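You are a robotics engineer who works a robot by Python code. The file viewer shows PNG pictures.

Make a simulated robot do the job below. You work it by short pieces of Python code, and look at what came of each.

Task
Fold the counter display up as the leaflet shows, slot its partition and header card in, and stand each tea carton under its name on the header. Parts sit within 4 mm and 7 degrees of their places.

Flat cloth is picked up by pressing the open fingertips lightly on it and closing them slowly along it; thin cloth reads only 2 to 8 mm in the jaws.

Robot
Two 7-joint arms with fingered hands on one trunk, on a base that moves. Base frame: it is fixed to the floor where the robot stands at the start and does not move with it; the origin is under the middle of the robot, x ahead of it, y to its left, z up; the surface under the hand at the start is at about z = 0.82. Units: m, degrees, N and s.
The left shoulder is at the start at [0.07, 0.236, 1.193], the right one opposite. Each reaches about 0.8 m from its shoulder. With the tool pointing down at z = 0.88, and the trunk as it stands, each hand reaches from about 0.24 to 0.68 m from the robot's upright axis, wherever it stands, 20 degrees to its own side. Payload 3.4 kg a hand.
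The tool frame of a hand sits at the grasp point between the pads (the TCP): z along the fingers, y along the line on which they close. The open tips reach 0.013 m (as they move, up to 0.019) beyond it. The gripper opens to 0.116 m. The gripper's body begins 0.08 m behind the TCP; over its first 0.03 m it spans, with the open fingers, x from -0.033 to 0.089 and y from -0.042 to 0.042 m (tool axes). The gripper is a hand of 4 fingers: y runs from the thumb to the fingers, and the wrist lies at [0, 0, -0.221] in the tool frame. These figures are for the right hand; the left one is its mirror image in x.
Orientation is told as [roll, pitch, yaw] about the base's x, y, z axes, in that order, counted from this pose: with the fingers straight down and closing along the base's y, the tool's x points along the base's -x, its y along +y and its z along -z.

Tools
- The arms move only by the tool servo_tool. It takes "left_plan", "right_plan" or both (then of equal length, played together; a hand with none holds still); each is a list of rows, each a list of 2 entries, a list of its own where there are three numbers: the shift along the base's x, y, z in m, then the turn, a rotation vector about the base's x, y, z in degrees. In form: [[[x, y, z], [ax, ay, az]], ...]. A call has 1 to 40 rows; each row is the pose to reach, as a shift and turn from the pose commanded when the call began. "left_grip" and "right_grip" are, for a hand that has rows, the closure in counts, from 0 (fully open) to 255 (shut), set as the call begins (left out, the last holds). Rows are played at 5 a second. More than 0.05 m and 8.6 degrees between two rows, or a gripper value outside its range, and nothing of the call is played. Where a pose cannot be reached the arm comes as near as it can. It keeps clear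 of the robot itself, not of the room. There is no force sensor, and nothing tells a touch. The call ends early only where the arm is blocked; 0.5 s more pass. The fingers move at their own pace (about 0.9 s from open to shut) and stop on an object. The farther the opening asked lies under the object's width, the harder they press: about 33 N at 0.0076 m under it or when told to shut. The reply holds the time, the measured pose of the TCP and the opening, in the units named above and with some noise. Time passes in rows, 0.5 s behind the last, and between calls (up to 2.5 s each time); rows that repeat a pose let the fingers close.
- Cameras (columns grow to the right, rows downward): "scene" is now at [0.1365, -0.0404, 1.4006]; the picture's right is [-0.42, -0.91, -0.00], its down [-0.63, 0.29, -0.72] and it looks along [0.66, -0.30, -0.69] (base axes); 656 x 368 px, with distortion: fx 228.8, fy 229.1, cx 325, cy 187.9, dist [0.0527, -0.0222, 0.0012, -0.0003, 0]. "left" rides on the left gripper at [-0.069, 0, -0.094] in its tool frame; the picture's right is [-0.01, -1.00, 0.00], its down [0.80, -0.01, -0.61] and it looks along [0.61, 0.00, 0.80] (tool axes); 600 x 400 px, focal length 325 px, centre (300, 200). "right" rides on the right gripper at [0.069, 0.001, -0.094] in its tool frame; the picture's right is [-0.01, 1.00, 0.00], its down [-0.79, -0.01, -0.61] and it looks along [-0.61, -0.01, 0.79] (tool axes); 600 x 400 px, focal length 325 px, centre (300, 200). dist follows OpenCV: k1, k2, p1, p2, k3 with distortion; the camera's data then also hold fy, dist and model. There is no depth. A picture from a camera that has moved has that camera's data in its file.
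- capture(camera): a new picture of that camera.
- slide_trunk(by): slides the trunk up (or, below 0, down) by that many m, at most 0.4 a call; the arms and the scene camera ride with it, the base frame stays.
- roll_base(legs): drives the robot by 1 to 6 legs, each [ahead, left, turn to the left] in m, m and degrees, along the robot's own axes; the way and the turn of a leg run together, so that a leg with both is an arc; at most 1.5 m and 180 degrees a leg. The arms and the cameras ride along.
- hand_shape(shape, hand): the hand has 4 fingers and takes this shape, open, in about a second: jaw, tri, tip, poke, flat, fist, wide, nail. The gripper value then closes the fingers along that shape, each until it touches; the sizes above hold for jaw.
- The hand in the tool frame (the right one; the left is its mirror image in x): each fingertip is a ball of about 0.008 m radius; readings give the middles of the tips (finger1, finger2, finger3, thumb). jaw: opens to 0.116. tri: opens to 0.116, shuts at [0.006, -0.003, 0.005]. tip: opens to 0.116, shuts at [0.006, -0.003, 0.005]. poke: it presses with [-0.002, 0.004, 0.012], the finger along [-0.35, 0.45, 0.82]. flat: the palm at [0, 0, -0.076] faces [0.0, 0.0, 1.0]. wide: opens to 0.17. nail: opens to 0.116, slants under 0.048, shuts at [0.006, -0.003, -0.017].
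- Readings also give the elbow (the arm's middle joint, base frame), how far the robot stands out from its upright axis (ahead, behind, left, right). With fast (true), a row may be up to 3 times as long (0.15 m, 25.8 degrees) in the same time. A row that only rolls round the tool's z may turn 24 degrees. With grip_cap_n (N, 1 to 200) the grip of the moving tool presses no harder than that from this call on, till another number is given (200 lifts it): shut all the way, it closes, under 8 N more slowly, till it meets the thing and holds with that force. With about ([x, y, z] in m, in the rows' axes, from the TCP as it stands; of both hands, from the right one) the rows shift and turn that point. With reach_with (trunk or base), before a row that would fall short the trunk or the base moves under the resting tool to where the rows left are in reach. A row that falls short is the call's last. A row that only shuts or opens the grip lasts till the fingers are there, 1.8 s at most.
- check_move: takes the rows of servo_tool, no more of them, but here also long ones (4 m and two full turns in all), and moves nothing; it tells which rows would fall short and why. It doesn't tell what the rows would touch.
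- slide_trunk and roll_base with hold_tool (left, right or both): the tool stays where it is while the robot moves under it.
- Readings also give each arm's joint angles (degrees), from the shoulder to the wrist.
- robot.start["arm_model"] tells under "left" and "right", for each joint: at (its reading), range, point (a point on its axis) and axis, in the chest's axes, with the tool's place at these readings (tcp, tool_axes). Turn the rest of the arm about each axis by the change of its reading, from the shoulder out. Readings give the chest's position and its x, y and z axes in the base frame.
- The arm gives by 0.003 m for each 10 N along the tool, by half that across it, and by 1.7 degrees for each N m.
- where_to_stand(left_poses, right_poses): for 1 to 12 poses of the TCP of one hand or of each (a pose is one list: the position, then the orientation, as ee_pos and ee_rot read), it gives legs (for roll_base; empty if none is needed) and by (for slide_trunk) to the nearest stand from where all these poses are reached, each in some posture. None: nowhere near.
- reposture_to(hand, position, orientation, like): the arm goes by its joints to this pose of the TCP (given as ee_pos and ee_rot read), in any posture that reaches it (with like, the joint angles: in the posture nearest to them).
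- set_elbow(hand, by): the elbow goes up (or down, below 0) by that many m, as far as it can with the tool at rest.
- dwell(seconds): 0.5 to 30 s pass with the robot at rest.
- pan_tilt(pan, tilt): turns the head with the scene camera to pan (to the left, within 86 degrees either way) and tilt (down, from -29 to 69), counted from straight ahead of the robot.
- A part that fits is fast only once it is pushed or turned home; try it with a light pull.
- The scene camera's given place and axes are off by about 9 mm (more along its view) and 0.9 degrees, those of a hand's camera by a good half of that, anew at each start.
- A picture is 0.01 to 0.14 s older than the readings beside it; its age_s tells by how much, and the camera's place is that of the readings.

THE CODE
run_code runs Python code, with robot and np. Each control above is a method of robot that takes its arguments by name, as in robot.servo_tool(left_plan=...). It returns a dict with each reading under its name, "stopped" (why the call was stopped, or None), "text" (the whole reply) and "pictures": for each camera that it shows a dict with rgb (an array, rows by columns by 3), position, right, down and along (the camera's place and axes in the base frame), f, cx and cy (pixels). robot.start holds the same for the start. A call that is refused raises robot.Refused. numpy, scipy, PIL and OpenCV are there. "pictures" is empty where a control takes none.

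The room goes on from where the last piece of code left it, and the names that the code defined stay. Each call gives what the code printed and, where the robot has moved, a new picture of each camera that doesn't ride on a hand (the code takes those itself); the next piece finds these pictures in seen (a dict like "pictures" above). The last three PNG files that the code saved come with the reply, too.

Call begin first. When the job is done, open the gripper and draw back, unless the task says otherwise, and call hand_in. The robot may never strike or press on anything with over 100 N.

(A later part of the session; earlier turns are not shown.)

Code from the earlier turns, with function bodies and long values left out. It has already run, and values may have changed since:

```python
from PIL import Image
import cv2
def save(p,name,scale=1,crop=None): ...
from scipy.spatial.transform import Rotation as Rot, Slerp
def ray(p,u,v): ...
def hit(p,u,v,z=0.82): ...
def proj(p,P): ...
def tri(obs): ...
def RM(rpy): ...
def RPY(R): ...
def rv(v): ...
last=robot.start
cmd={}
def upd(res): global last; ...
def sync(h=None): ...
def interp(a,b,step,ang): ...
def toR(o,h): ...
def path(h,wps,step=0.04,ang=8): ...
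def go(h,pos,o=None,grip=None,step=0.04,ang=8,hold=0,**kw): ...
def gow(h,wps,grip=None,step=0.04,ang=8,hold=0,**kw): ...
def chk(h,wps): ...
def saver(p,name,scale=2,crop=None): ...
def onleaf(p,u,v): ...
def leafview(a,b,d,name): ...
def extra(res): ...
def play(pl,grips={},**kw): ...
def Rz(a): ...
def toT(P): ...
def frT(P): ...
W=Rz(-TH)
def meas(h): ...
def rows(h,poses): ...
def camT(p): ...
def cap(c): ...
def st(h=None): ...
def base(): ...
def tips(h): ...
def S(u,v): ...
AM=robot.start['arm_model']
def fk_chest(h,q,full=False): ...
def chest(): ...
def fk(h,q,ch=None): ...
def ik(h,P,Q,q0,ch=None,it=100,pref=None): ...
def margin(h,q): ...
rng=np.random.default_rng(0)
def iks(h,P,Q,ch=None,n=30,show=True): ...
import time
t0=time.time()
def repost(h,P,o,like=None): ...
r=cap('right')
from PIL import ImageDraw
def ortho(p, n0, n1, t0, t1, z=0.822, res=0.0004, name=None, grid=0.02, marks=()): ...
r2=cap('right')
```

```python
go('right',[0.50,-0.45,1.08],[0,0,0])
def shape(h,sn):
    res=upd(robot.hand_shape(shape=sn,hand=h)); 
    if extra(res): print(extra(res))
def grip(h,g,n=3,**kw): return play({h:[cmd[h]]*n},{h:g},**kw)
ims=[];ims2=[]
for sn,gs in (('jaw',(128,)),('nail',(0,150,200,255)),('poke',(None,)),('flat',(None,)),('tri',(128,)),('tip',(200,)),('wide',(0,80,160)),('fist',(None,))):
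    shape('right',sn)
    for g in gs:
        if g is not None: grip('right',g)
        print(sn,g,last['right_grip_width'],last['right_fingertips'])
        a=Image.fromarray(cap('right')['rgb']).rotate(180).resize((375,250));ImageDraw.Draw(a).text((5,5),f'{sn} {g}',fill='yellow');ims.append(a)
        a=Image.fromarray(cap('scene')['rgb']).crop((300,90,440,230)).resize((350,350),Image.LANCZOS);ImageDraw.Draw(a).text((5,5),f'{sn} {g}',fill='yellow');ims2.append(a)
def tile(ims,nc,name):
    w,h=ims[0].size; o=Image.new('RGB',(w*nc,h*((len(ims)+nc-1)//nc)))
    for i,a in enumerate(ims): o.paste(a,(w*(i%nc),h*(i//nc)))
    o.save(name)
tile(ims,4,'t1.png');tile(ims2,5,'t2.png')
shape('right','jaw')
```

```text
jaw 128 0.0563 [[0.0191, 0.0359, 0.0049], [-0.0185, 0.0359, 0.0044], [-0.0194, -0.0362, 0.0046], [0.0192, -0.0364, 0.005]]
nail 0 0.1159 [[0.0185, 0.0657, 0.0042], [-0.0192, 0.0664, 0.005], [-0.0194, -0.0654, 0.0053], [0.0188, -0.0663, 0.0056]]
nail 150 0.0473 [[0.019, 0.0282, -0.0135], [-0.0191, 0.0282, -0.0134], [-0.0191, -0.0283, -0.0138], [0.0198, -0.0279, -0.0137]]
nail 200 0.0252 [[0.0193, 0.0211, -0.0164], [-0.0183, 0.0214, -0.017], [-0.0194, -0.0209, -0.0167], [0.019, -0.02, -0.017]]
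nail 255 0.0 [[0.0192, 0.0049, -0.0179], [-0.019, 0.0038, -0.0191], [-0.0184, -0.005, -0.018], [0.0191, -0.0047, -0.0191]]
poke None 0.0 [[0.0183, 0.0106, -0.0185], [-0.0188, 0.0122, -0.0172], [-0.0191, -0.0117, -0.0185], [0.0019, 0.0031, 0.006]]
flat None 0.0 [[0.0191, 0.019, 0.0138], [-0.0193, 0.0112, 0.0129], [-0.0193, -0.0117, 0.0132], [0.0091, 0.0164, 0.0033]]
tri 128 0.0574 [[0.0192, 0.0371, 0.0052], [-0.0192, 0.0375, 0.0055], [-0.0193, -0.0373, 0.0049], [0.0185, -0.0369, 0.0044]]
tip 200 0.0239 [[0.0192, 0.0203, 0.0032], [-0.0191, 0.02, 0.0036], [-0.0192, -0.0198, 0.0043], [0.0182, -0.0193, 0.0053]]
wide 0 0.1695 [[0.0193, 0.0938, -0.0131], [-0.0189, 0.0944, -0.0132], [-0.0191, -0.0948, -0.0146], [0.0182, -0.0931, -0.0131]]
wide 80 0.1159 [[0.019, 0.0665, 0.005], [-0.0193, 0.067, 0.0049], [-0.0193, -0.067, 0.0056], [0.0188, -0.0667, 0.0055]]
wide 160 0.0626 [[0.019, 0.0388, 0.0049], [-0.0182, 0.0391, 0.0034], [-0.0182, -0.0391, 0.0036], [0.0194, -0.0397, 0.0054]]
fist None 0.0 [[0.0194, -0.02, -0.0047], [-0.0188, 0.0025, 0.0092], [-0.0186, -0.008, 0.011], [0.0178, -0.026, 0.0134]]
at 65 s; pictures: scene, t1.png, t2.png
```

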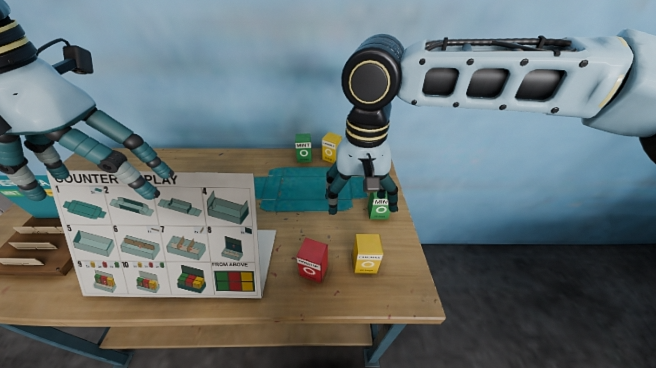

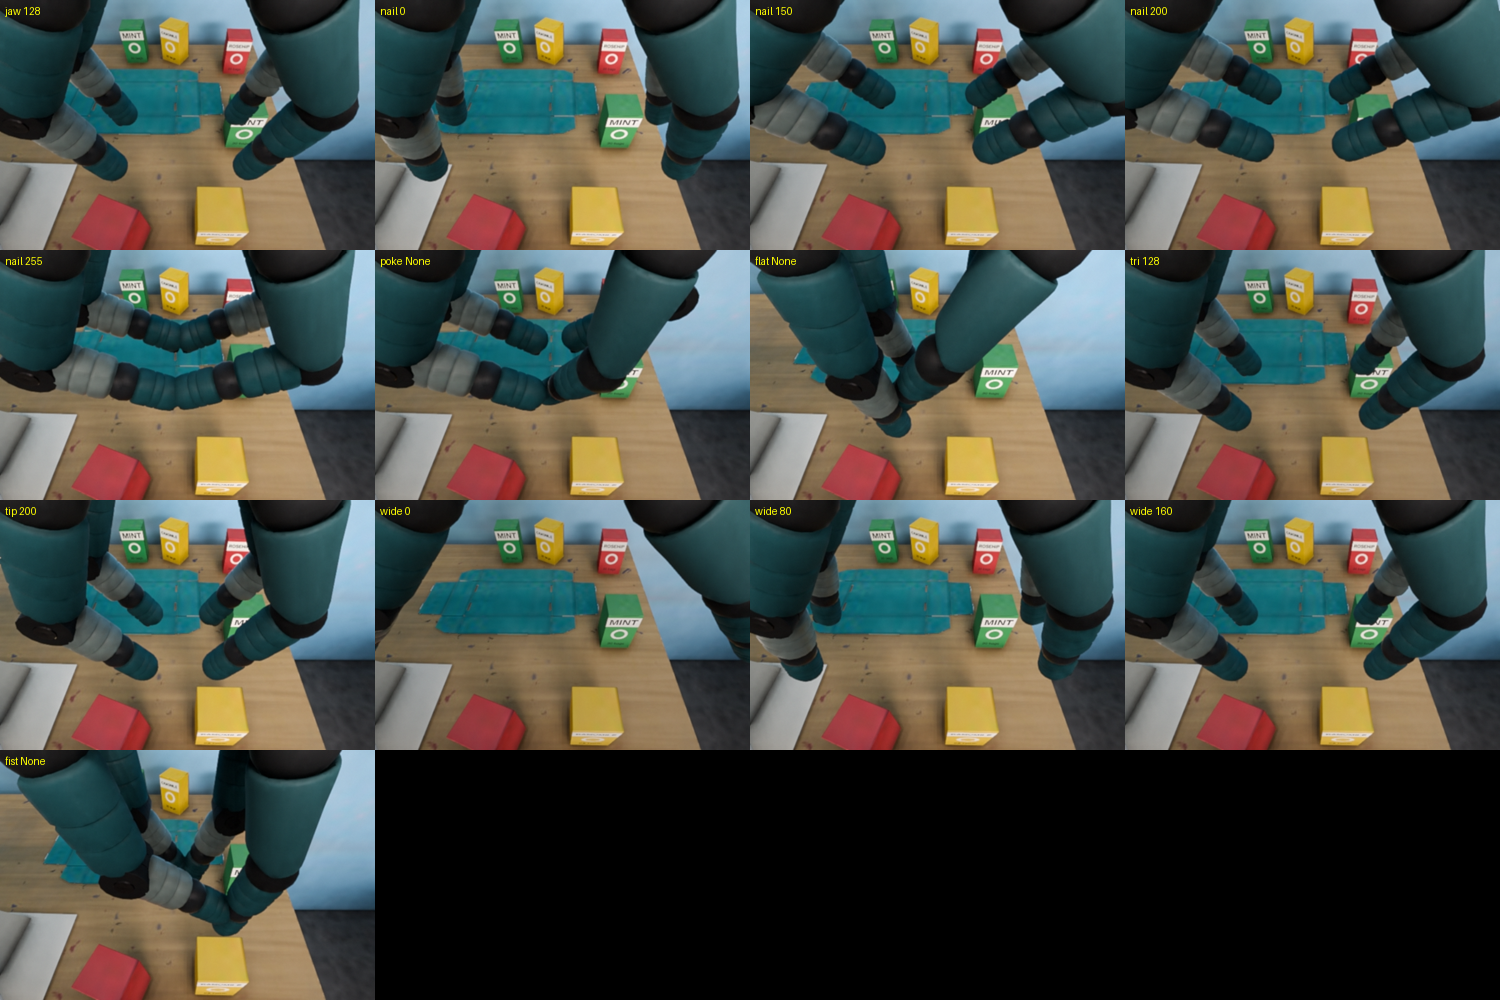

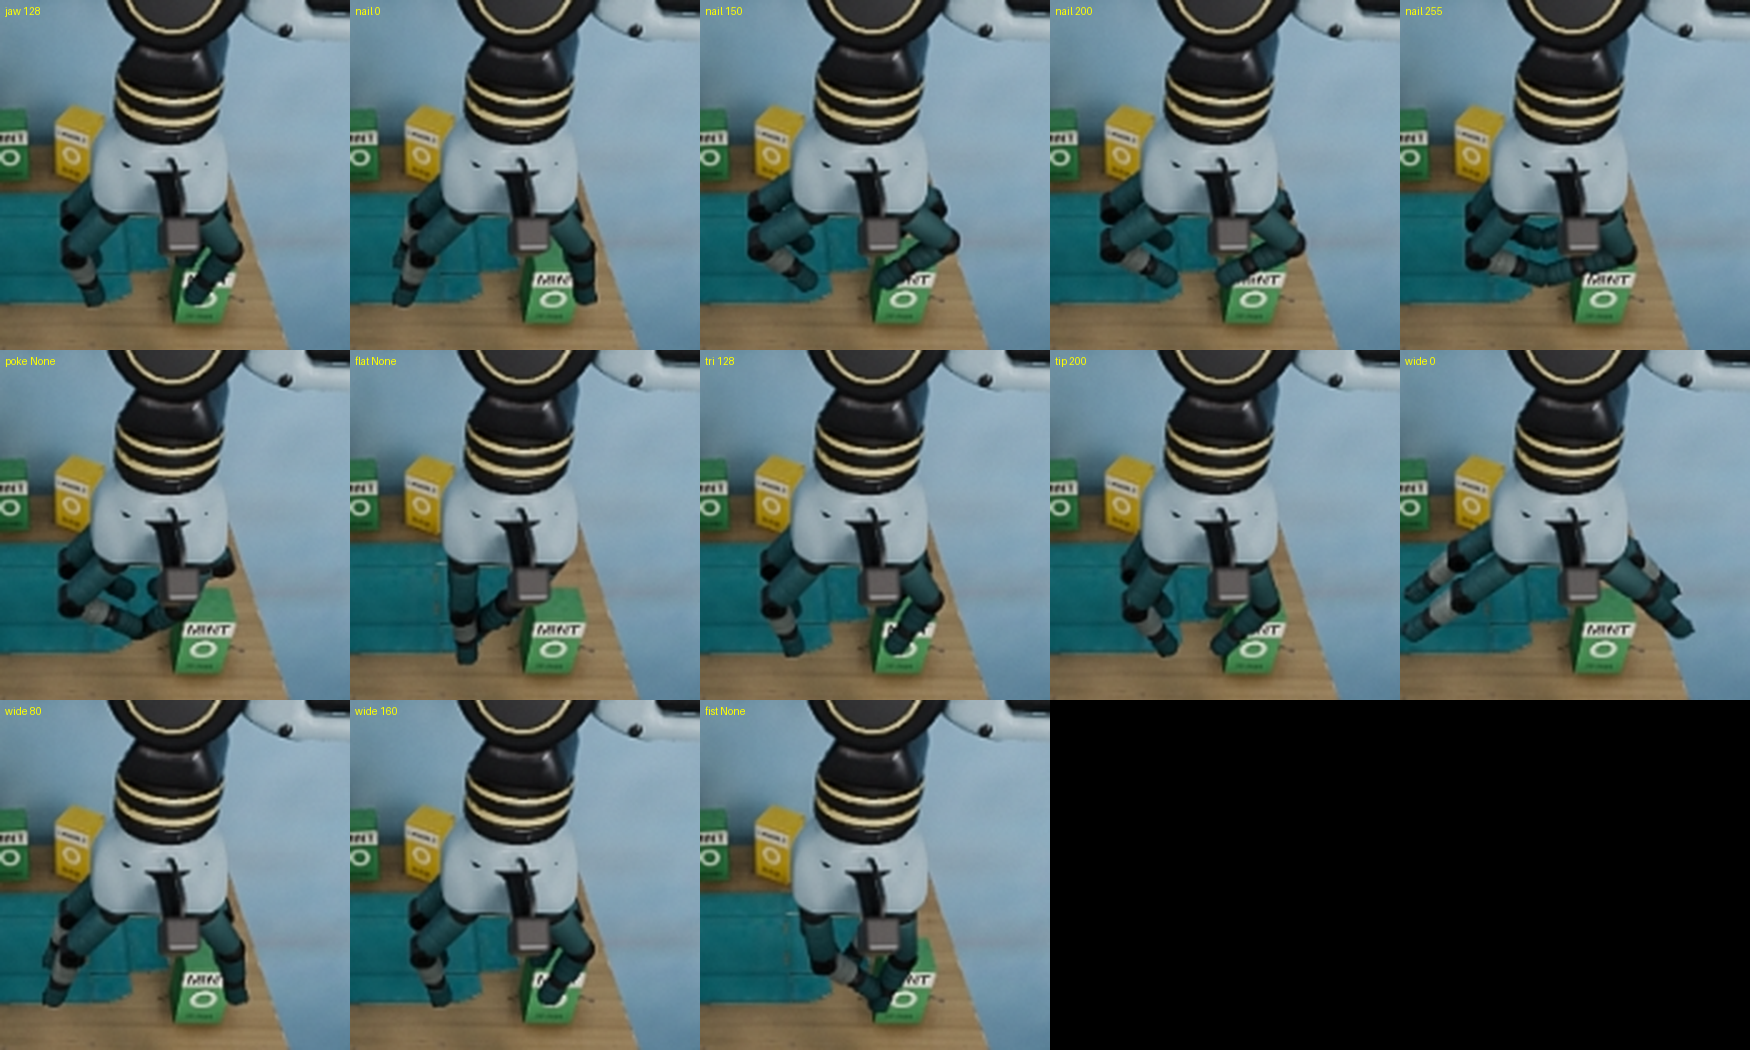

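```python
shape('right','wide')
def capm(h,n=4):
    res=upd(robot.dwell(seconds=0.5)); ps=[meas(h)]
    p=cap(h); p['tcp']=ps[0]; return p
views=[]
for P,o in (([0.55,-0.45,1.0],[0,0,0]),([0.58,-0.52,1.0],[0,0,45]),([0.62,-0.56,1.02],[0,0,80]),([0.58,-0.42,1.06],[0,25,0]),([0.60,-0.42,1.02],[0,0,-45]),([0.62,-0.45,1.02],[20,0,-70]),([0.50,-0.45,1.14],[0,0,0])):
    try: go('right',P,o)
    except RuntimeError: pass
    st('right'); views.append(capm('right'))
tile([ortho(v,0.5,0.95,-0.68,-0.2,z=0.82,res=0.0012,grid=0) for v in views],4,'t1.png')
for v in views:
    P,Q=v['tcp']; print(Q.T@(v['position']-P),Q.T@v['along'],Q.T@v['right'])
```

```text
right [ 0.5491 -0.4473  1.0008] [-0.1  0.1  0. ] w 0.1689 err [-0.9  2.7  0.8] J [109.1, 20.9, -108.7, 90.0, 108.2, -79.0, -25.6] elb [ 0.394 -0.705  1.273] t 67.1
right [ 0.5789 -0.5206  1.0006] [ 0.3  0.2 44.9] w 0.1689 err [-1.1 -0.6  0.6] J [106.4, 30.9, -107.1, 88.6, 104.5, -82.1, -80.4] elb [ 0.38  -0.752  1.259] t 69.3
right [ 0.62   -0.5606  1.0215] [ 0.2 -0.2 80.2] w 0.1689 err [ 0.  -0.6  1.5] J [105.4, 31.2, -104.5, 77.5, 104.4, -86.7, -126.1] elb [ 0.382 -0.753  1.256] t 71.4
right [ 0.5808 -0.4187  1.0605] [-0.2 25.2 -0.3] w 0.1689 err [0.8 1.3 0.5] J [99.7, -12.7, -103.2, 17.8, 120.9, -115.7, -56.2] elb [ 0.397 -0.548  1.233] t 74.9
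right [ 0.599  -0.4184  1.0205] [ -0.3  -0.1 -44.8] w 0.1689 err [-1.   1.6  0.5] J [111.4, 8.3, -114.0, 69.5, 117.3, -79.5, 8.9] elb [ 0.399 -0.649  1.283] t 77.3
right [ 0.6193 -0.4503  1.0173] [ 19.8   0.3 -70.1] w 0.1689 err [-0.7 -0.3 -2.7] J [120.1, 21.9, -121.7, 93.6, 103.3, -56.2, 45.7] elb [ 0.376 -0.712  1.314] t 79.2
right [ 0.4979 -0.4504  1.1411] [ 0.  -0.1  0. ] w 0.1689 err [-2.1 -0.4  1.1] J [126.2, 24.1, -102.7, 94.7, 122.6, -90.7, -23.0] elb [ 0.35  -0.722  1.344] t 82.3
[ 0.068   0.0016 -0.0952] [-0.6083 -0.0039  0.7938] [-0.0076  0.9999 -0.0009]
[ 0.0677  0.0002 -0.0936] [-0.6067 -0.0056  0.7949] [-0.0087  1.      0.0004]
[ 0.0683  0.0004 -0.0936] [-0.6064 -0.005   0.7952] [-0.0104  1.     -0.0014]
[ 0.0679  0.0023 -0.0948] [-0.6051 -0.0048  0.7962] [-0.0095  1.     -0.0013]
[ 0.069   0.0021 -0.093 ] [-0.6064 -0.0067  0.7952] [-0.011   1.      0.0001]
[ 0.0688  0.0012 -0.0963] [-0.6075 -0.0058  0.7943] [-0.0108  0.9999 -0.0008]
[ 0.0683  0.0005 -0.0949] [-0.6049 -0.0077  0.7963] [-0.0077  1.      0.0038]
at 83 s; pictures: scene, t1.png
```

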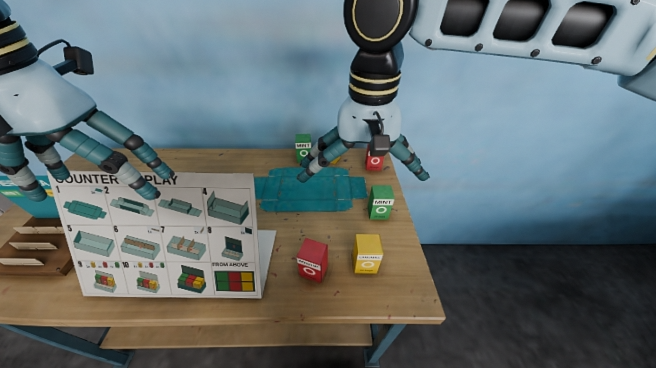

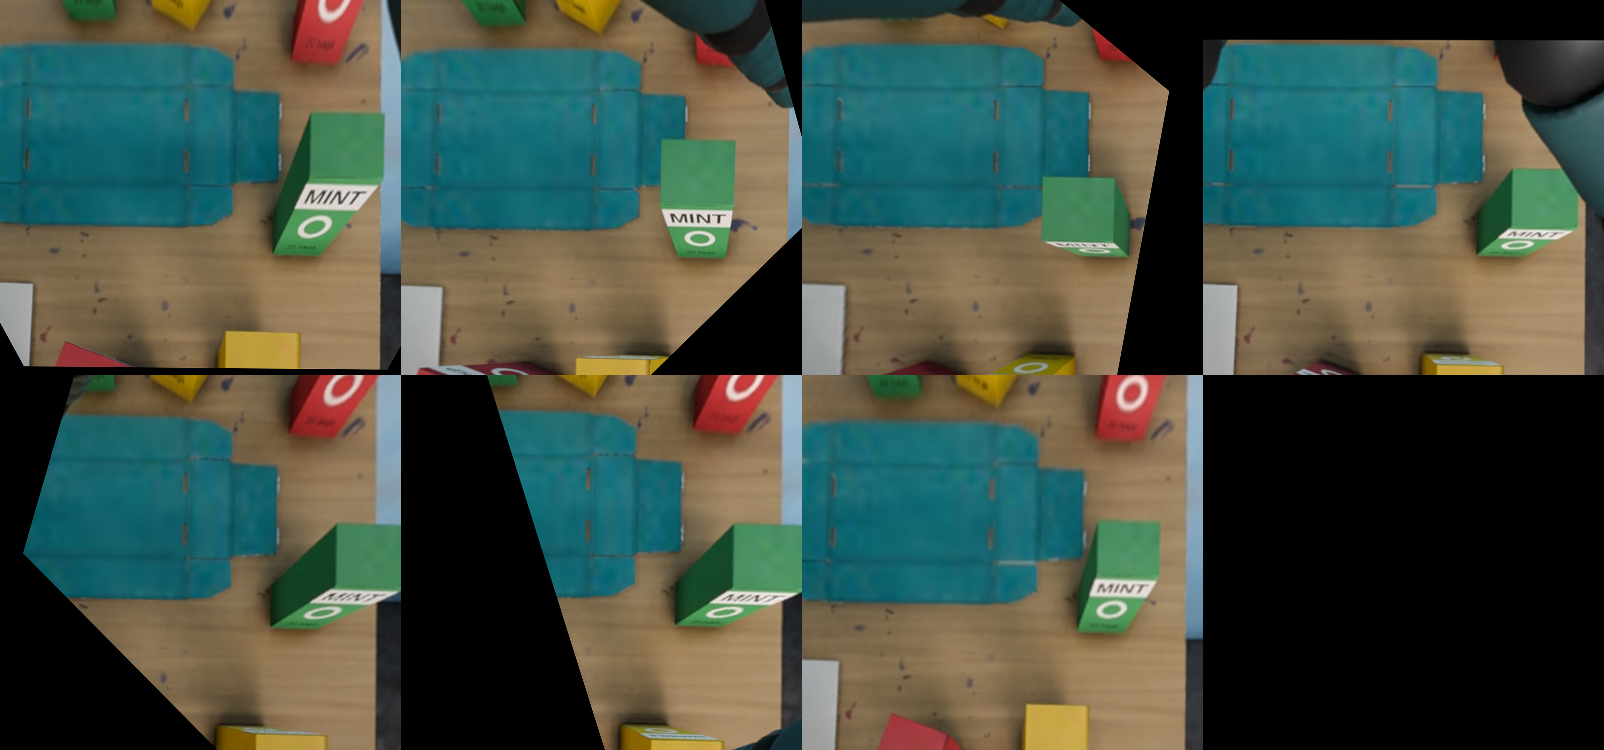

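```python
for i in range(5):
    upd(robot.dwell(seconds=0.5)); c=cap('right'); print(meas('right')[0],RPY(meas('right')[1]),c['position'],c['along'],base())
print(robot.capture(camera='right').keys())
from scipy.optimize import least_squares
def gray(im): 
    a=np.asarray(im).astype('f4').mean(2); return a
def patch(v,c,half,z,res=0.0005):
    return np.asarray(ortho(v,c[0]-half,c[0]+half,c[1]-half,c[1]+half,z=z,res=res,grid=0)).astype('f4')
def match(vref,v,c,z,h=0.014,srch=0.014,res=0.0005):
    a=patch(vref,c,h,z,res);b=patch(v,c,h+srch,z,res)
    if (a.sum(2)==0).mean()>0.01: return None
    m=cv2.matchTemplate(b,a,cv2.TM_CCOEFF_NORMED); m=np.nan_to_num(m); _,mx,_,(x,y)=cv2.minMaxLoc(m)
    if mx<0.75 or x in (0,m.shape[1]-1) or y in (0,m.shape[0]-1): return None
    dx=0.5*(m[y,x-1]-m[y,x+1])/(m[y,x-1]-2*m[y,x]+m[y,x+1]);dy=0.5*(m[y-1,x]-m[y+1,x])/(m[y-1,x]-2*m[y,x]+m[y+1,x])
    return np.array([c[0]+srch-(y+dy)*res,c[1]+srch-(x+dx)*res,z]),mx
ortho(views[0],0.5,0.96,-0.68,-0.2,z=0.82,res=0.0005,name='o.png')
```

```text
[ 0.4979 -0.4505  1.141 ] [-0.  -0.1 -0.1] [ 0.4294 -0.4499  1.2357] [ 0.6062 -0.009  -0.7952] (array([ 0.0681, -0.3987]), -0.1999999999999993, 1.1962)
[ 0.4979 -0.4505  1.141 ] [-0.  -0.1 -0.1] [ 0.4295 -0.4499  1.2357] [ 0.6062 -0.009  -0.7952] (array([ 0.0681, -0.3987]), -0.1999999999999993, 1.1962)
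[ 0.498  -0.4505  1.141 ] [-0.  -0.1 -0.1] [ 0.4295 -0.4499  1.2357] [ 0.6062 -0.009  -0.7952] (array([ 0.0681, -0.3987]), -0.1999999999999993, 1.1962)
[ 0.4979 -0.4505  1.141 ] [-0.  -0.1 -0.1] [ 0.4295 -0.4499  1.2357] [ 0.6062 -0.009  -0.7952] (array([ 0.0681, -0.3987]), -0.1999999999999993, 1.1962)
[ 0.4979 -0.4505  1.141 ] [-0.  -0.1 -0.1] [ 0.4295 -0.4499  1.2357] [ 0.6062 -0.009  -0.7952] (array([ 0.0681, -0.3987]), -0.1999999999999993, 1.1962)
dict_keys(['stopped', 'text', 'taken', 'pictures'])
at 85 s; pictures: scene, o.png
```

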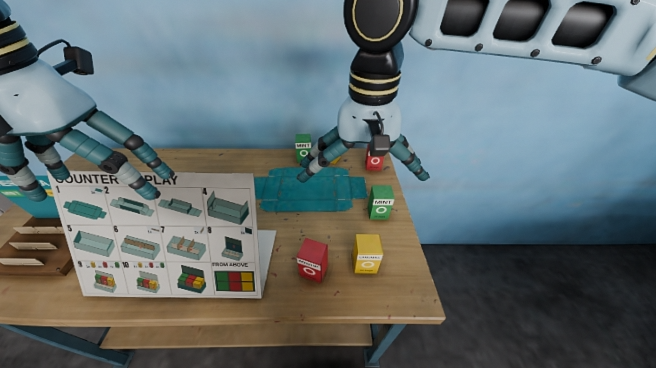

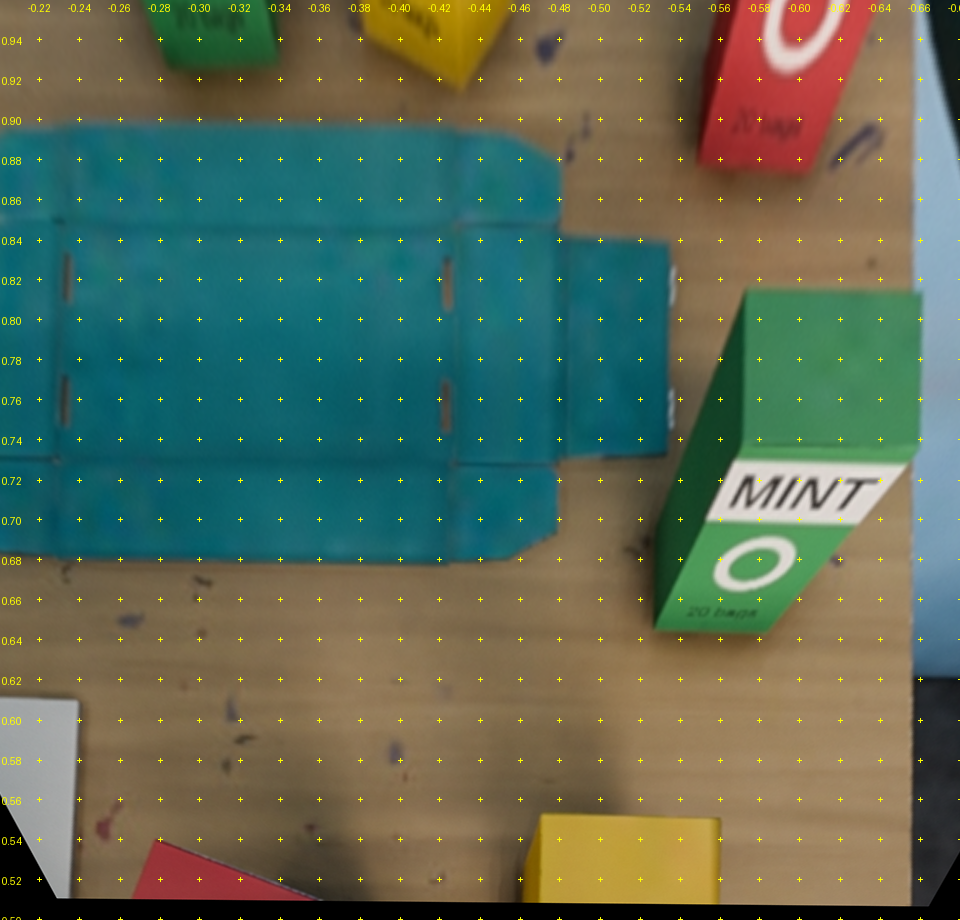

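```python
feats=[(0.650,-0.265,0),(0.604,-0.316,0),(0.584,-0.316,0),(0.584,-0.397,0),(0.547,-0.253,0),(0.89,-0.489,0),(0.935,-0.473,0),(0.887,-0.63,0),(0.665,-0.301,0),(0.818,-0.424,1),(0.757,-0.423,1),(0.821,-0.234,1),(0.76,-0.233,1),(0.84,-0.532,1),(0.733,-0.532,1),(0.731,-0.48,1),(0.842,-0.481,1),(0.609,-0.24,1),(0.69,-0.475,1)]
def collect(vs,feats,ref):
    obs=[]
    for j,f in enumerate(feats):
        z=0.82+0.0015*f[2]
        for i,v in enumerate(vs):
            m=match(ref,v,f,z)
            if m is not None:
                uv=proj(v,m[0])[0]
                if 5<uv[0]<v['rgb'].shape[1]-5 and 5<uv[1]<v['rgb'].shape[0]-5: obs.append((i,j,uv))
    return obs
def corr(p,x):
    q=dict(p); C=np.stack([p['right'],p['down'],p['along']],1)
    u,_,vt=np.linalg.svd(C);C=u@vt
    q['position']=p['position']+C@x[:3]; C2=C@Rot.from_rotvec(x[3:6]).as_matrix()
    q['right'],q['down'],q['along']=C2.T
    return q
obsR=collect(views,feats,views[0]);print(len(obsR))
def fit(vs,obs,feats,pern=0.0):
    nf=len(feats)
    def res(x):
        cs=[corr(v,x[:6]) for v in vs]; F=x[7:7+2*nf].reshape(-1,2)
        if pern: cs=[corr(c,x[7+2*nf+6*i:][:6]) for i,c in enumerate(cs)]
        r=[(proj(cs[i],[*F[j],x[6]+0.0015*feats[j][2]])[0]-uv)/0.4 for i,j,uv in obs]
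        r=np.r_[np.ravel(r),x[:3]/0.004,x[3:6]/0.007,(F-np.array(feats)[:,:2]).ravel()/0.05]
        if pern: r=np.r_[r,(x[7+2*nf:].reshape(-1,6)/np.array([pern]*3+[0.002]*3)).ravel()]
        return r
    x0=np.r_[np.zeros(6),0.82,np.array(feats)[:,:2].ravel(),np.zeros(6*len(vs) if pern else 0)]
    o=least_squares(res,x0,loss='soft_l1',x_scale=0.001)
    r=res(o.x)[:2*len(obs)]*0.4
    print('cam',o.x[:3]*1000,np.degrees(o.x[3:6]),'z',o.x[6],'rms px',np.sqrt((r**2).mean()),np.median(abs(r)))
    cov=np.linalg.inv(o.jac.T@o.jac); print('sd',np.sqrt(np.diag(cov))[:7]*1000)
    if pern: print(np.round(o.x[7+2*nf:].reshape(-1,6)*[1000,1000,1000,57,57,57],2))
    return o.x
xR=fit(views,obsR,feats)
xR2=fit(views,obsR,feats,0.0007)
```

```text
107
cam [-8.914   0.5919  0.5718] [-0.557   0.6016  0.2591] z 0.8187190413369625 rms px 1.1542469149971246 0.449394480567463
sd [0.7375 0.707  0.6854 1.1857 2.0872 2.3999 0.9928]
cam [-4.7076 -0.1142  1.3686] [-0.5971  0.121   0.0264] z 0.8183097906408917 rms px 0.9087534695305669 0.07928044047592664
sd [0.9538 1.1846 2.0148 1.716  3.0011 4.1001 2.147 ]
[[-0.48 -0.85  0.35  0.07 -0.13 -0.03]
 [ 0.24  0.53 -0.84 -0.12  0.02 -0.01]
 [-0.16 -0.06  0.27 -0.01  0.02 -0.05]
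 [-0.15  0.05  0.13 -0.03 -0.01  0.05]
 [-0.31  0.68  0.13 -0.05 -0.06  0.  ]
 [ 0.2  -0.42 -0.04  0.06  0.05 -0.02]
 [ 0.65 -0.01 -0.22  0.03  0.09  0.06]]
at 85 s; pictures: none, as the robot has not moved
```

```python
CAL={'right':xR2[:6].copy(),'left':np.zeros(6),'scene':np.zeros(6)}
MOUNT={}
def mount_from(vs):
    t=np.mean([v['tcp'][1].T@(v['position']-v['tcp'][0]) for v in vs],0)
    C=np.mean([v['tcp'][1].T@np.stack([v['right'],v['down'],v['along']],1) for v in vs],0);u,_,vt=np.linalg.svd(C)
    return t,u@vt
MOUNT['right']=mount_from(views)
def fuse(v,h):
    if h not in MOUNT: return v
    t,C=MOUNT[h];P,Q=v['tcp'];q=dict(v)
    p2=P+Q@t
    if np.linalg.norm(p2-v['position'])>0.006: return v
    q['position']=0.5*(v['position']+p2)
    u,_,vt=np.linalg.svd(np.stack([v['right'],v['down'],v['along']],1)+Q@C); q['right'],q['down'],q['along']=(u@vt).T
    return q
def look(c):
    v=cap(c)
    if c!='scene': v['tcp']=meas(c); raw=fuse(v,c)
    else: raw=v
    q=corr(raw,CAL[c]); q['raw']=raw
    return q
vf=[fuse(v,'right') for v in views]
def clean(vs,obs,feats,x,thr=1.5):
    nf=len(feats);F=x[7:7+2*nf].reshape(-1,2)
    cs=[corr(corr(v,x[:6]),x[7+2*nf+6*i:][:6]) for i,v in enumerate(vs)]
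    return [(i,j,uv) for i,j,uv in obs if np.linalg.norm(proj(cs[i],[*F[j],x[6]+0.0015*feats[j][2]])[0]-uv)<thr]
obsR=clean(views,obsR,feats,xR2,0.8);print(len(obsR))
xR2=fit(vf,obsR,feats,0.0005); CAL['right']=xR2[:6].copy()
go('right',[0.46,-0.43,1.10],[0,22,0]); v1=look('right')
go('right',[0.46,-0.53,1.08],[0,22,0]); v2=look('right')
ortho(v1,0.40,0.74,-0.64,-0.26,z=0.92,name='o.png');ortho(v2,0.40,0.74,-0.64,-0.26,z=0.92,name='o2.png')
```

```text
104
cam [-5.1208  0.3466  1.264 ] [-0.5575  0.1818 -0.0633] z 0.8189170234554198 rms px 0.10769791037243702 0.06856294297725185
sd [0.8885 1.0343 1.6924 1.6738 2.9275 4.0783 1.7933]
[[-0.28 -0.37  0.07  0.01 -0.09 -0.06]
 [-0.05  0.27 -0.4  -0.16 -0.   -0.02]
 [-0.01 -0.08  0.48  0.02 -0.    0.02]
 [ 0.06  0.06  0.08  0.01  0.03  0.07]
 [-0.12  0.28  0.15 -0.04 -0.07  0.01]
 [ 0.17 -0.09 -0.2   0.02  0.12  0.02]
 [ 0.16 -0.07 -0.12  0.04  0.04 -0.04]]
at 88 s; pictures: scene, o.png, o2.png
```

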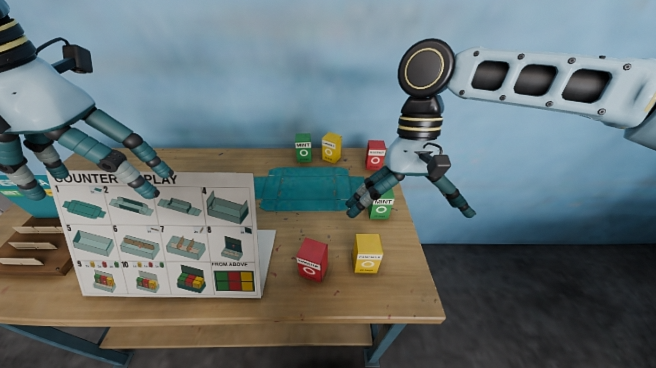

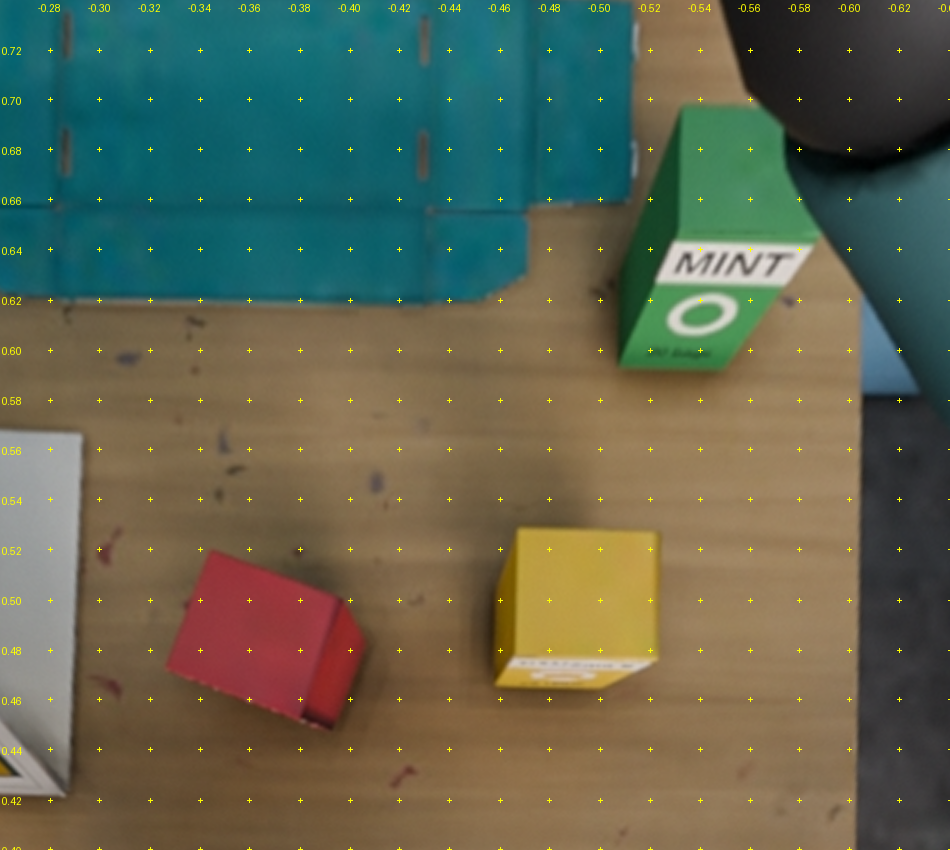

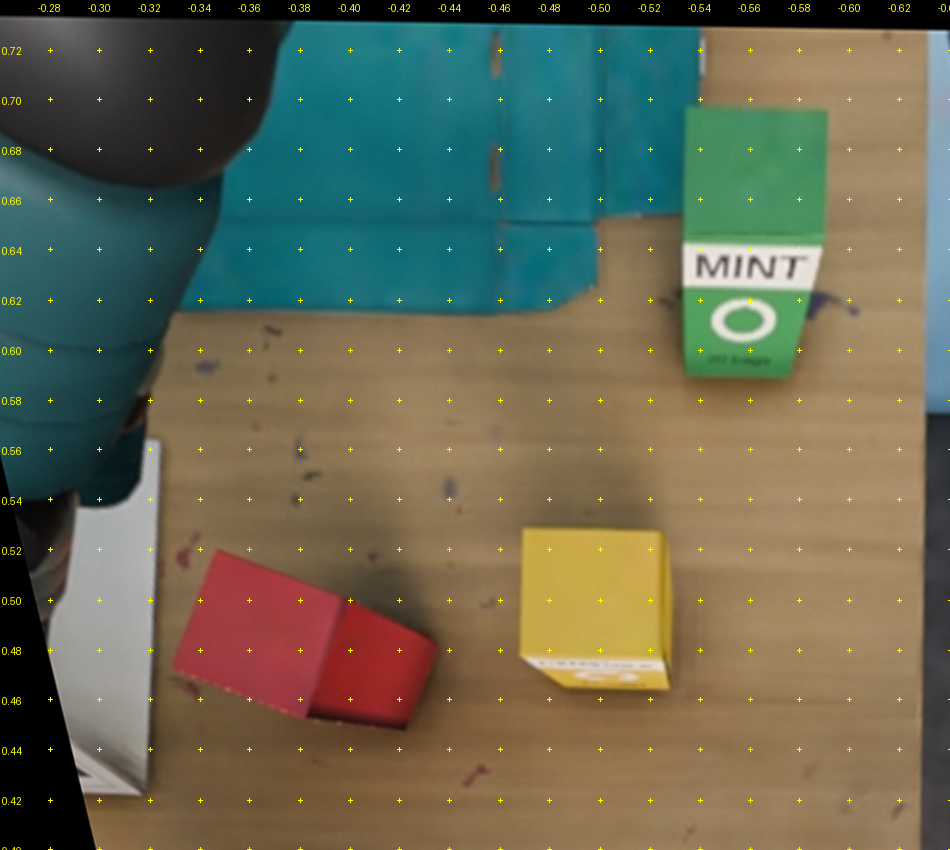

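```python
shape('right','jaw')
go('right',[0.503,-0.497,0.99],[0,0,-1],grip=50)
go('right',[0.503,-0.497,0.892],step=0.025); st('right')
v=look('right'); saver(v,'r.png',1.5)
grip('right',255,n=6,grip_cap_n=8); st('right'); print(last['right_fingertips'])
v=look('right'); saver(v,'r2.png',1.5)
```

```text
right [ 0.5033 -0.4961  0.8909] [-0.1  0.1 -1.1] w 0.0934 err [ 0.3  0.9 -1.1] J [104.5, 29.6, -120.8, 105.8, 96.6, -64.2, -17.8] elb [ 0.382 -0.747  1.244] t 91.9
right [ 0.5034 -0.4964  0.8909] [ 0.  0. -1.] w 0.0 err [ 0.4  0.6 -1.1] J [104.6, 29.6, -120.8, 105.8, 96.6, -64.2, -17.8] elb [ 0.382 -0.747  1.244] t 96.2
[[0.0193, 0.0078, 0.0044], [-0.0194, 0.0054, 0.0038], [-0.0196, -0.0075, 0.0039], [0.0194, -0.0046, 0.0046]]
at 96 s; pictures: scene, r.png, r2.png
```

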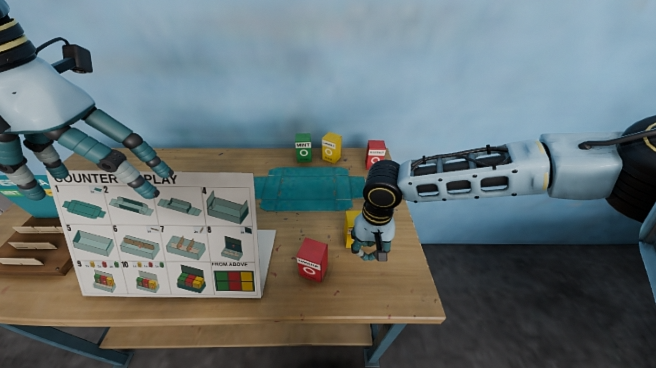

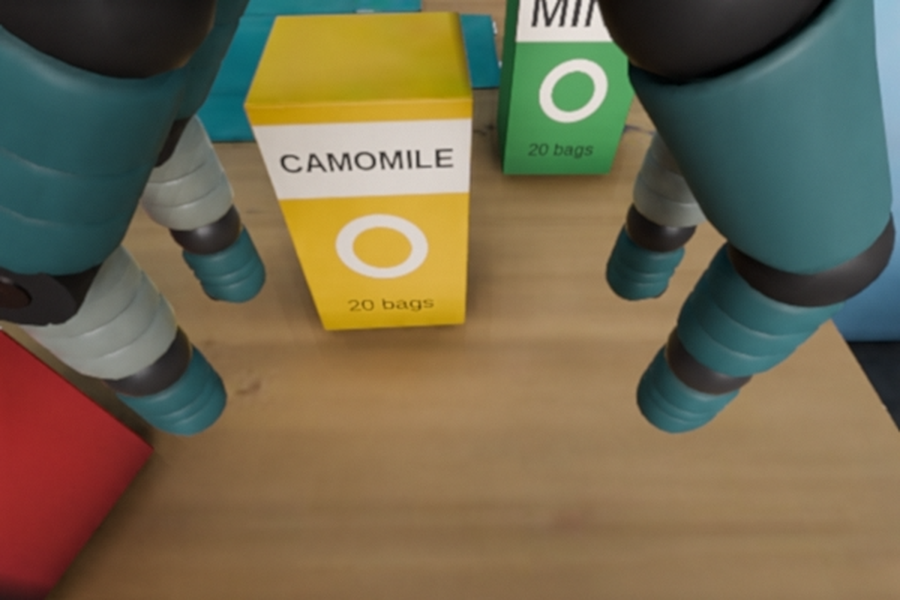

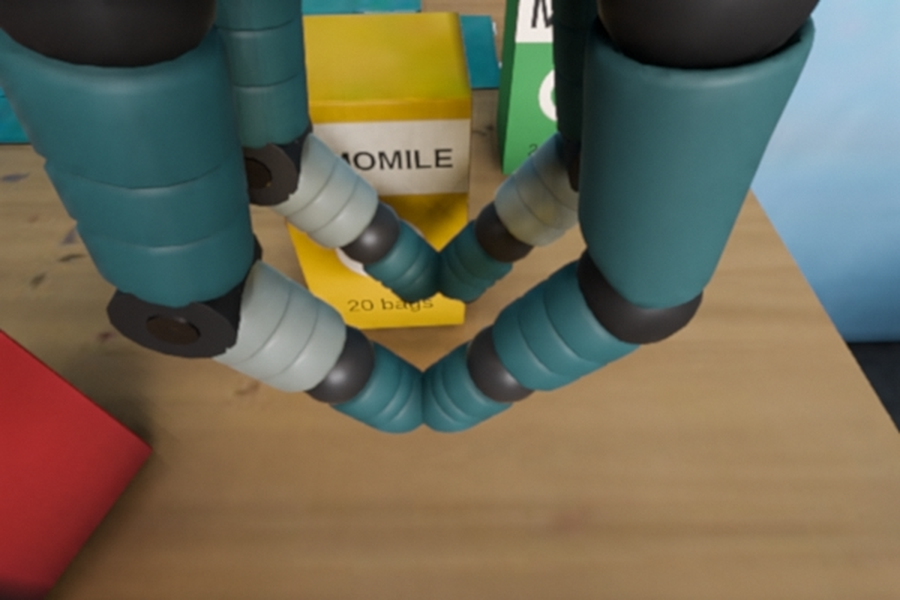

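```python
def R2(u,v_,s=1.5): return 600-u/s,400-v_/s
print(hit(v,*R2(325,329),0.819),hit(v,*R2(464,324),0.819),hit(v,*R2(505,174),0.819),hit(v,*R2(610,173),0.819))
print(hit(v,*R2(245,105),0.915),hit(v,*R2(472,95),0.915),hit(v,*R2(275,15),0.915),hit(v,*R2(459,12),0.915))
print(v['position'],meas('right')[0])
grip('right',50)
go('right',[0.503,-0.497,1.05],step=0.025); st('right')
v=look('right'); ortho(v,0.40,0.74,-0.64,-0.26,z=0.915,name='o.png')
```

```text
[ 0.5507 -0.4502  0.819 ] [ 0.5517 -0.5074  0.819 ] [ 0.6496 -0.5336  0.819 ] [ 0.6489 -0.5903  0.819 ]
[ 0.5562 -0.448   0.915 ] [ 0.5595 -0.5079  0.915 ] [ 0.6112 -0.4451  0.915 ] [ 0.6118 -0.5063  0.915 ]
[ 0.4357 -0.4991  0.9848] [ 0.5034 -0.4964  0.8909]
right [ 0.5015 -0.4967  1.0481] [ 0.  0. -1.] w 0.0923 err [-1.5  0.3 -1.9] J [119.9, 33.6, -110.2, 106.2, 113.0, -81.0, -22.7] elb [ 0.357 -0.763  1.306] t 99.6
at 100 s; pictures: scene, o.png
```

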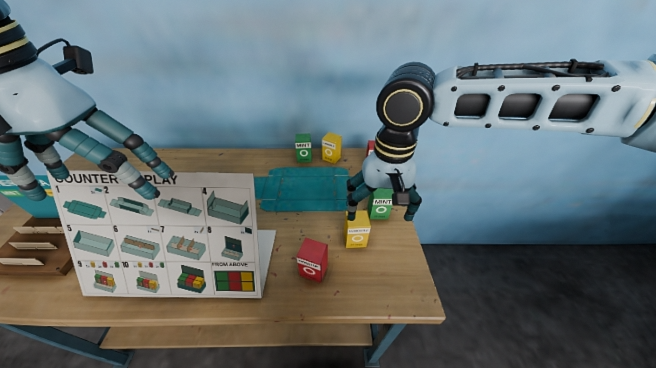

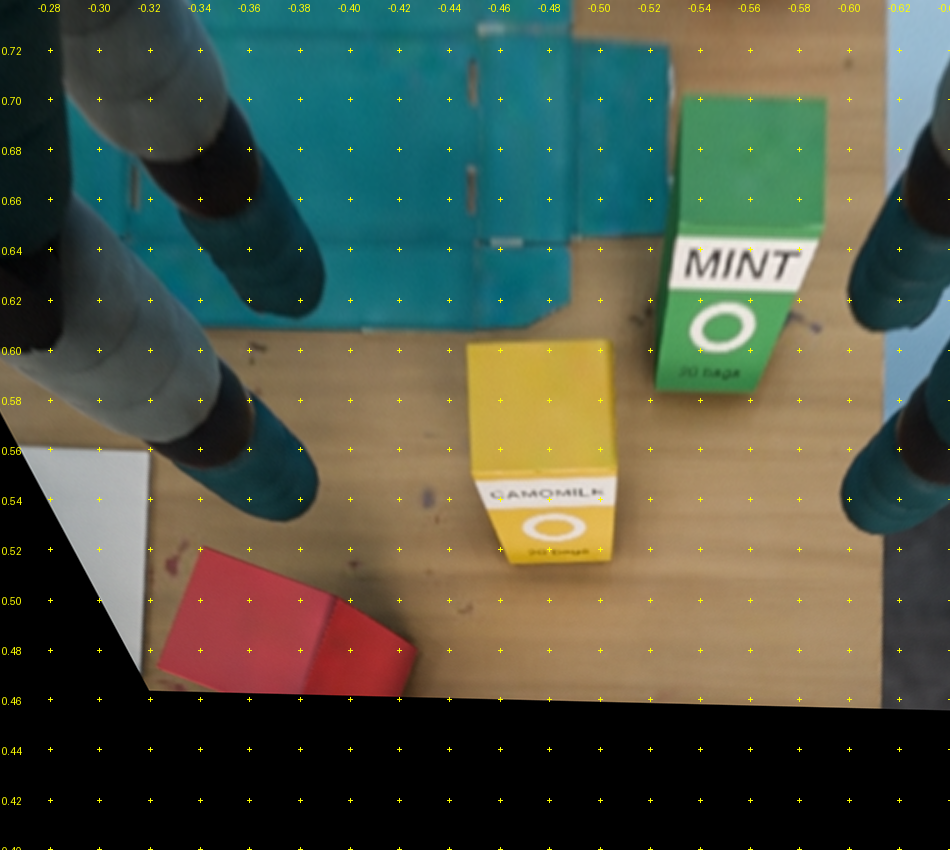

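```python
go('right',[0.577,-0.477,0.97],[0,0,2],step=0.025)
v=look('right'); saver(v,'r.png',1.5)
def carton_top(v,col,near,z=0.919,half=0.06,res=0.0005,dbg=None):
    im=np.asarray(ortho(v,near[0]-half,near[0]+half,near[1]-half,near[1]+half,z=z,res=res,grid=0))
    return im
ortho(v,0.52,0.66,-0.55,-0.41,z=0.919,res=0.0002,name='o.png',grid=0.01)
st('right')
```

```text
right [ 0.5764 -0.4767  0.9686] [0.1 0.  2. ] w 0.0923 err [-0.6  0.3 -1.4] J [107.1, 22.2, -113.4, 85.8, 107.6, -75.0, -34.0] elb [ 0.396 -0.715  1.261] t 101.2
at 101 s; pictures: scene, r.png, o.png
```

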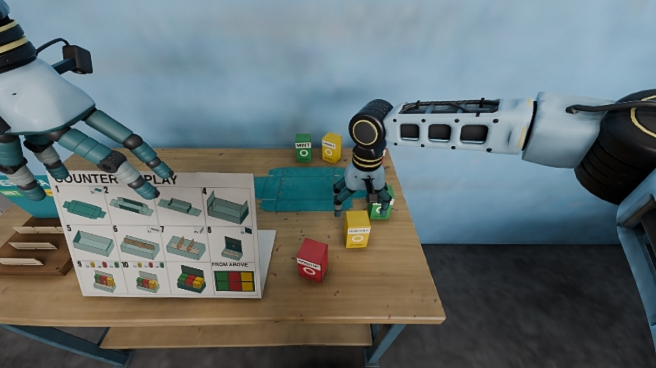

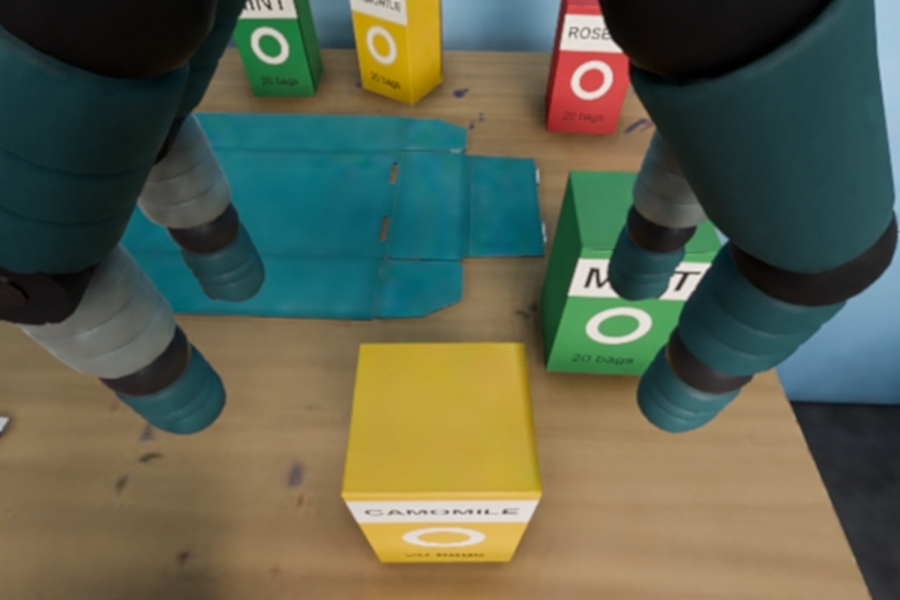

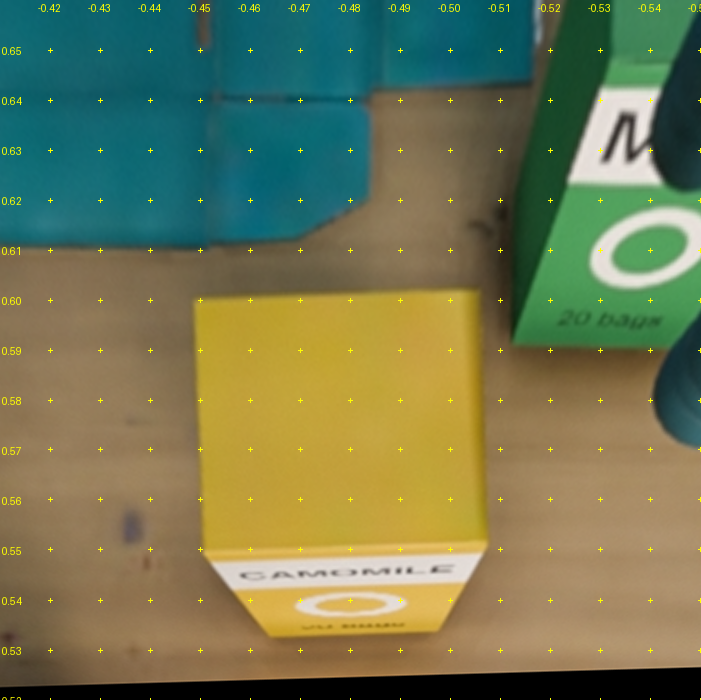

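```python
go('right',[0.576,-0.478,0.897],step=0.025)
grip('right',255,n=5,grip_cap_n=8); st('right'); print(last['right_fingertips'])
if last['right_grip_width']>0.04:
    gow('right',[([0.576,-0.478,0.95],None,0.02),([0.55,-0.50,1.10],None),([0.45,-0.62,1.16],[0,0,0])]); st('right')
v=look('right'); saver(v,'r.png',1.5)
o=iks('left',[0.4865,-0.363,0.897],RM([0,0,-20]))
chk('left',[([0.43,-0.36,1.18],[0,0,-20]),([0.4865,-0.363,1.0],[0,0,-20]),([0.4865,-0.363,0.897],[0,0,-20])])
```

```text
right [ 0.5767 -0.476   0.8954] [ 0.1 -0.1  2. ] w 0.0529 err [ 0.7  2.  -1.6] J [100.4, 20.3, -117.5, 84.2, 103.0, -67.5, -33.1] elb [ 0.401 -0.705  1.228] t 104.7
[[0.0191, 0.0346, 0.004], [-0.0194, 0.0326, 0.0056], [-0.0186, -0.0354, 0.0059], [0.0185, -0.0351, 0.0049]]
right [ 0.4486 -0.6199  1.1579] [ 0.1  0.1 -0.1] w 0.0528 err [-1.4  0.1 -2.1] J [134.9, 58.3, -105.6, 115.0, 120.7, -101.3, -33.6] elb [ 0.262 -0.852  1.309] t 108.2
[  75.   25.  -88.  102. -104.   89.  -33.] m 26 elb [ 0.392 -0.073  1.13 ]
[  69.   24.  -81.  102. -108.   94.  -34.] m 21 elb [ 0.386 -0.075  1.108]
[ 113.   12. -129.  102.  -70.   55.  -35.] m 18 elb [ 0.397 -0.125  1.287]
[  57.   21.  -68.  102. -119.  103.  -38.] m 12 elb [ 0.368 -0.088  1.061]
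[ 121.    5. -138.  102.  -58.   46.  -40.] m 9 elb [ 0.385 -0.157  1.319]
[  53.   19.  -64.  102. -123.  107.  -40.] m 8 elb [ 0.361 -0.095  1.046]
[ 126.   -2. -144.  102.  -46.   40.  -47.] m 3 elb [ 0.373 -0.185  1.339]
every row is in reach
left fingertips at the last pose, as now bent (base frame): [[0.413, -0.448, 0.892], [0.382, -0.425, 0.892], [0.303, -0.531, 0.892], [0.334, -0.554, 0.892]]
at 108 s; pictures: scene, r.png
```

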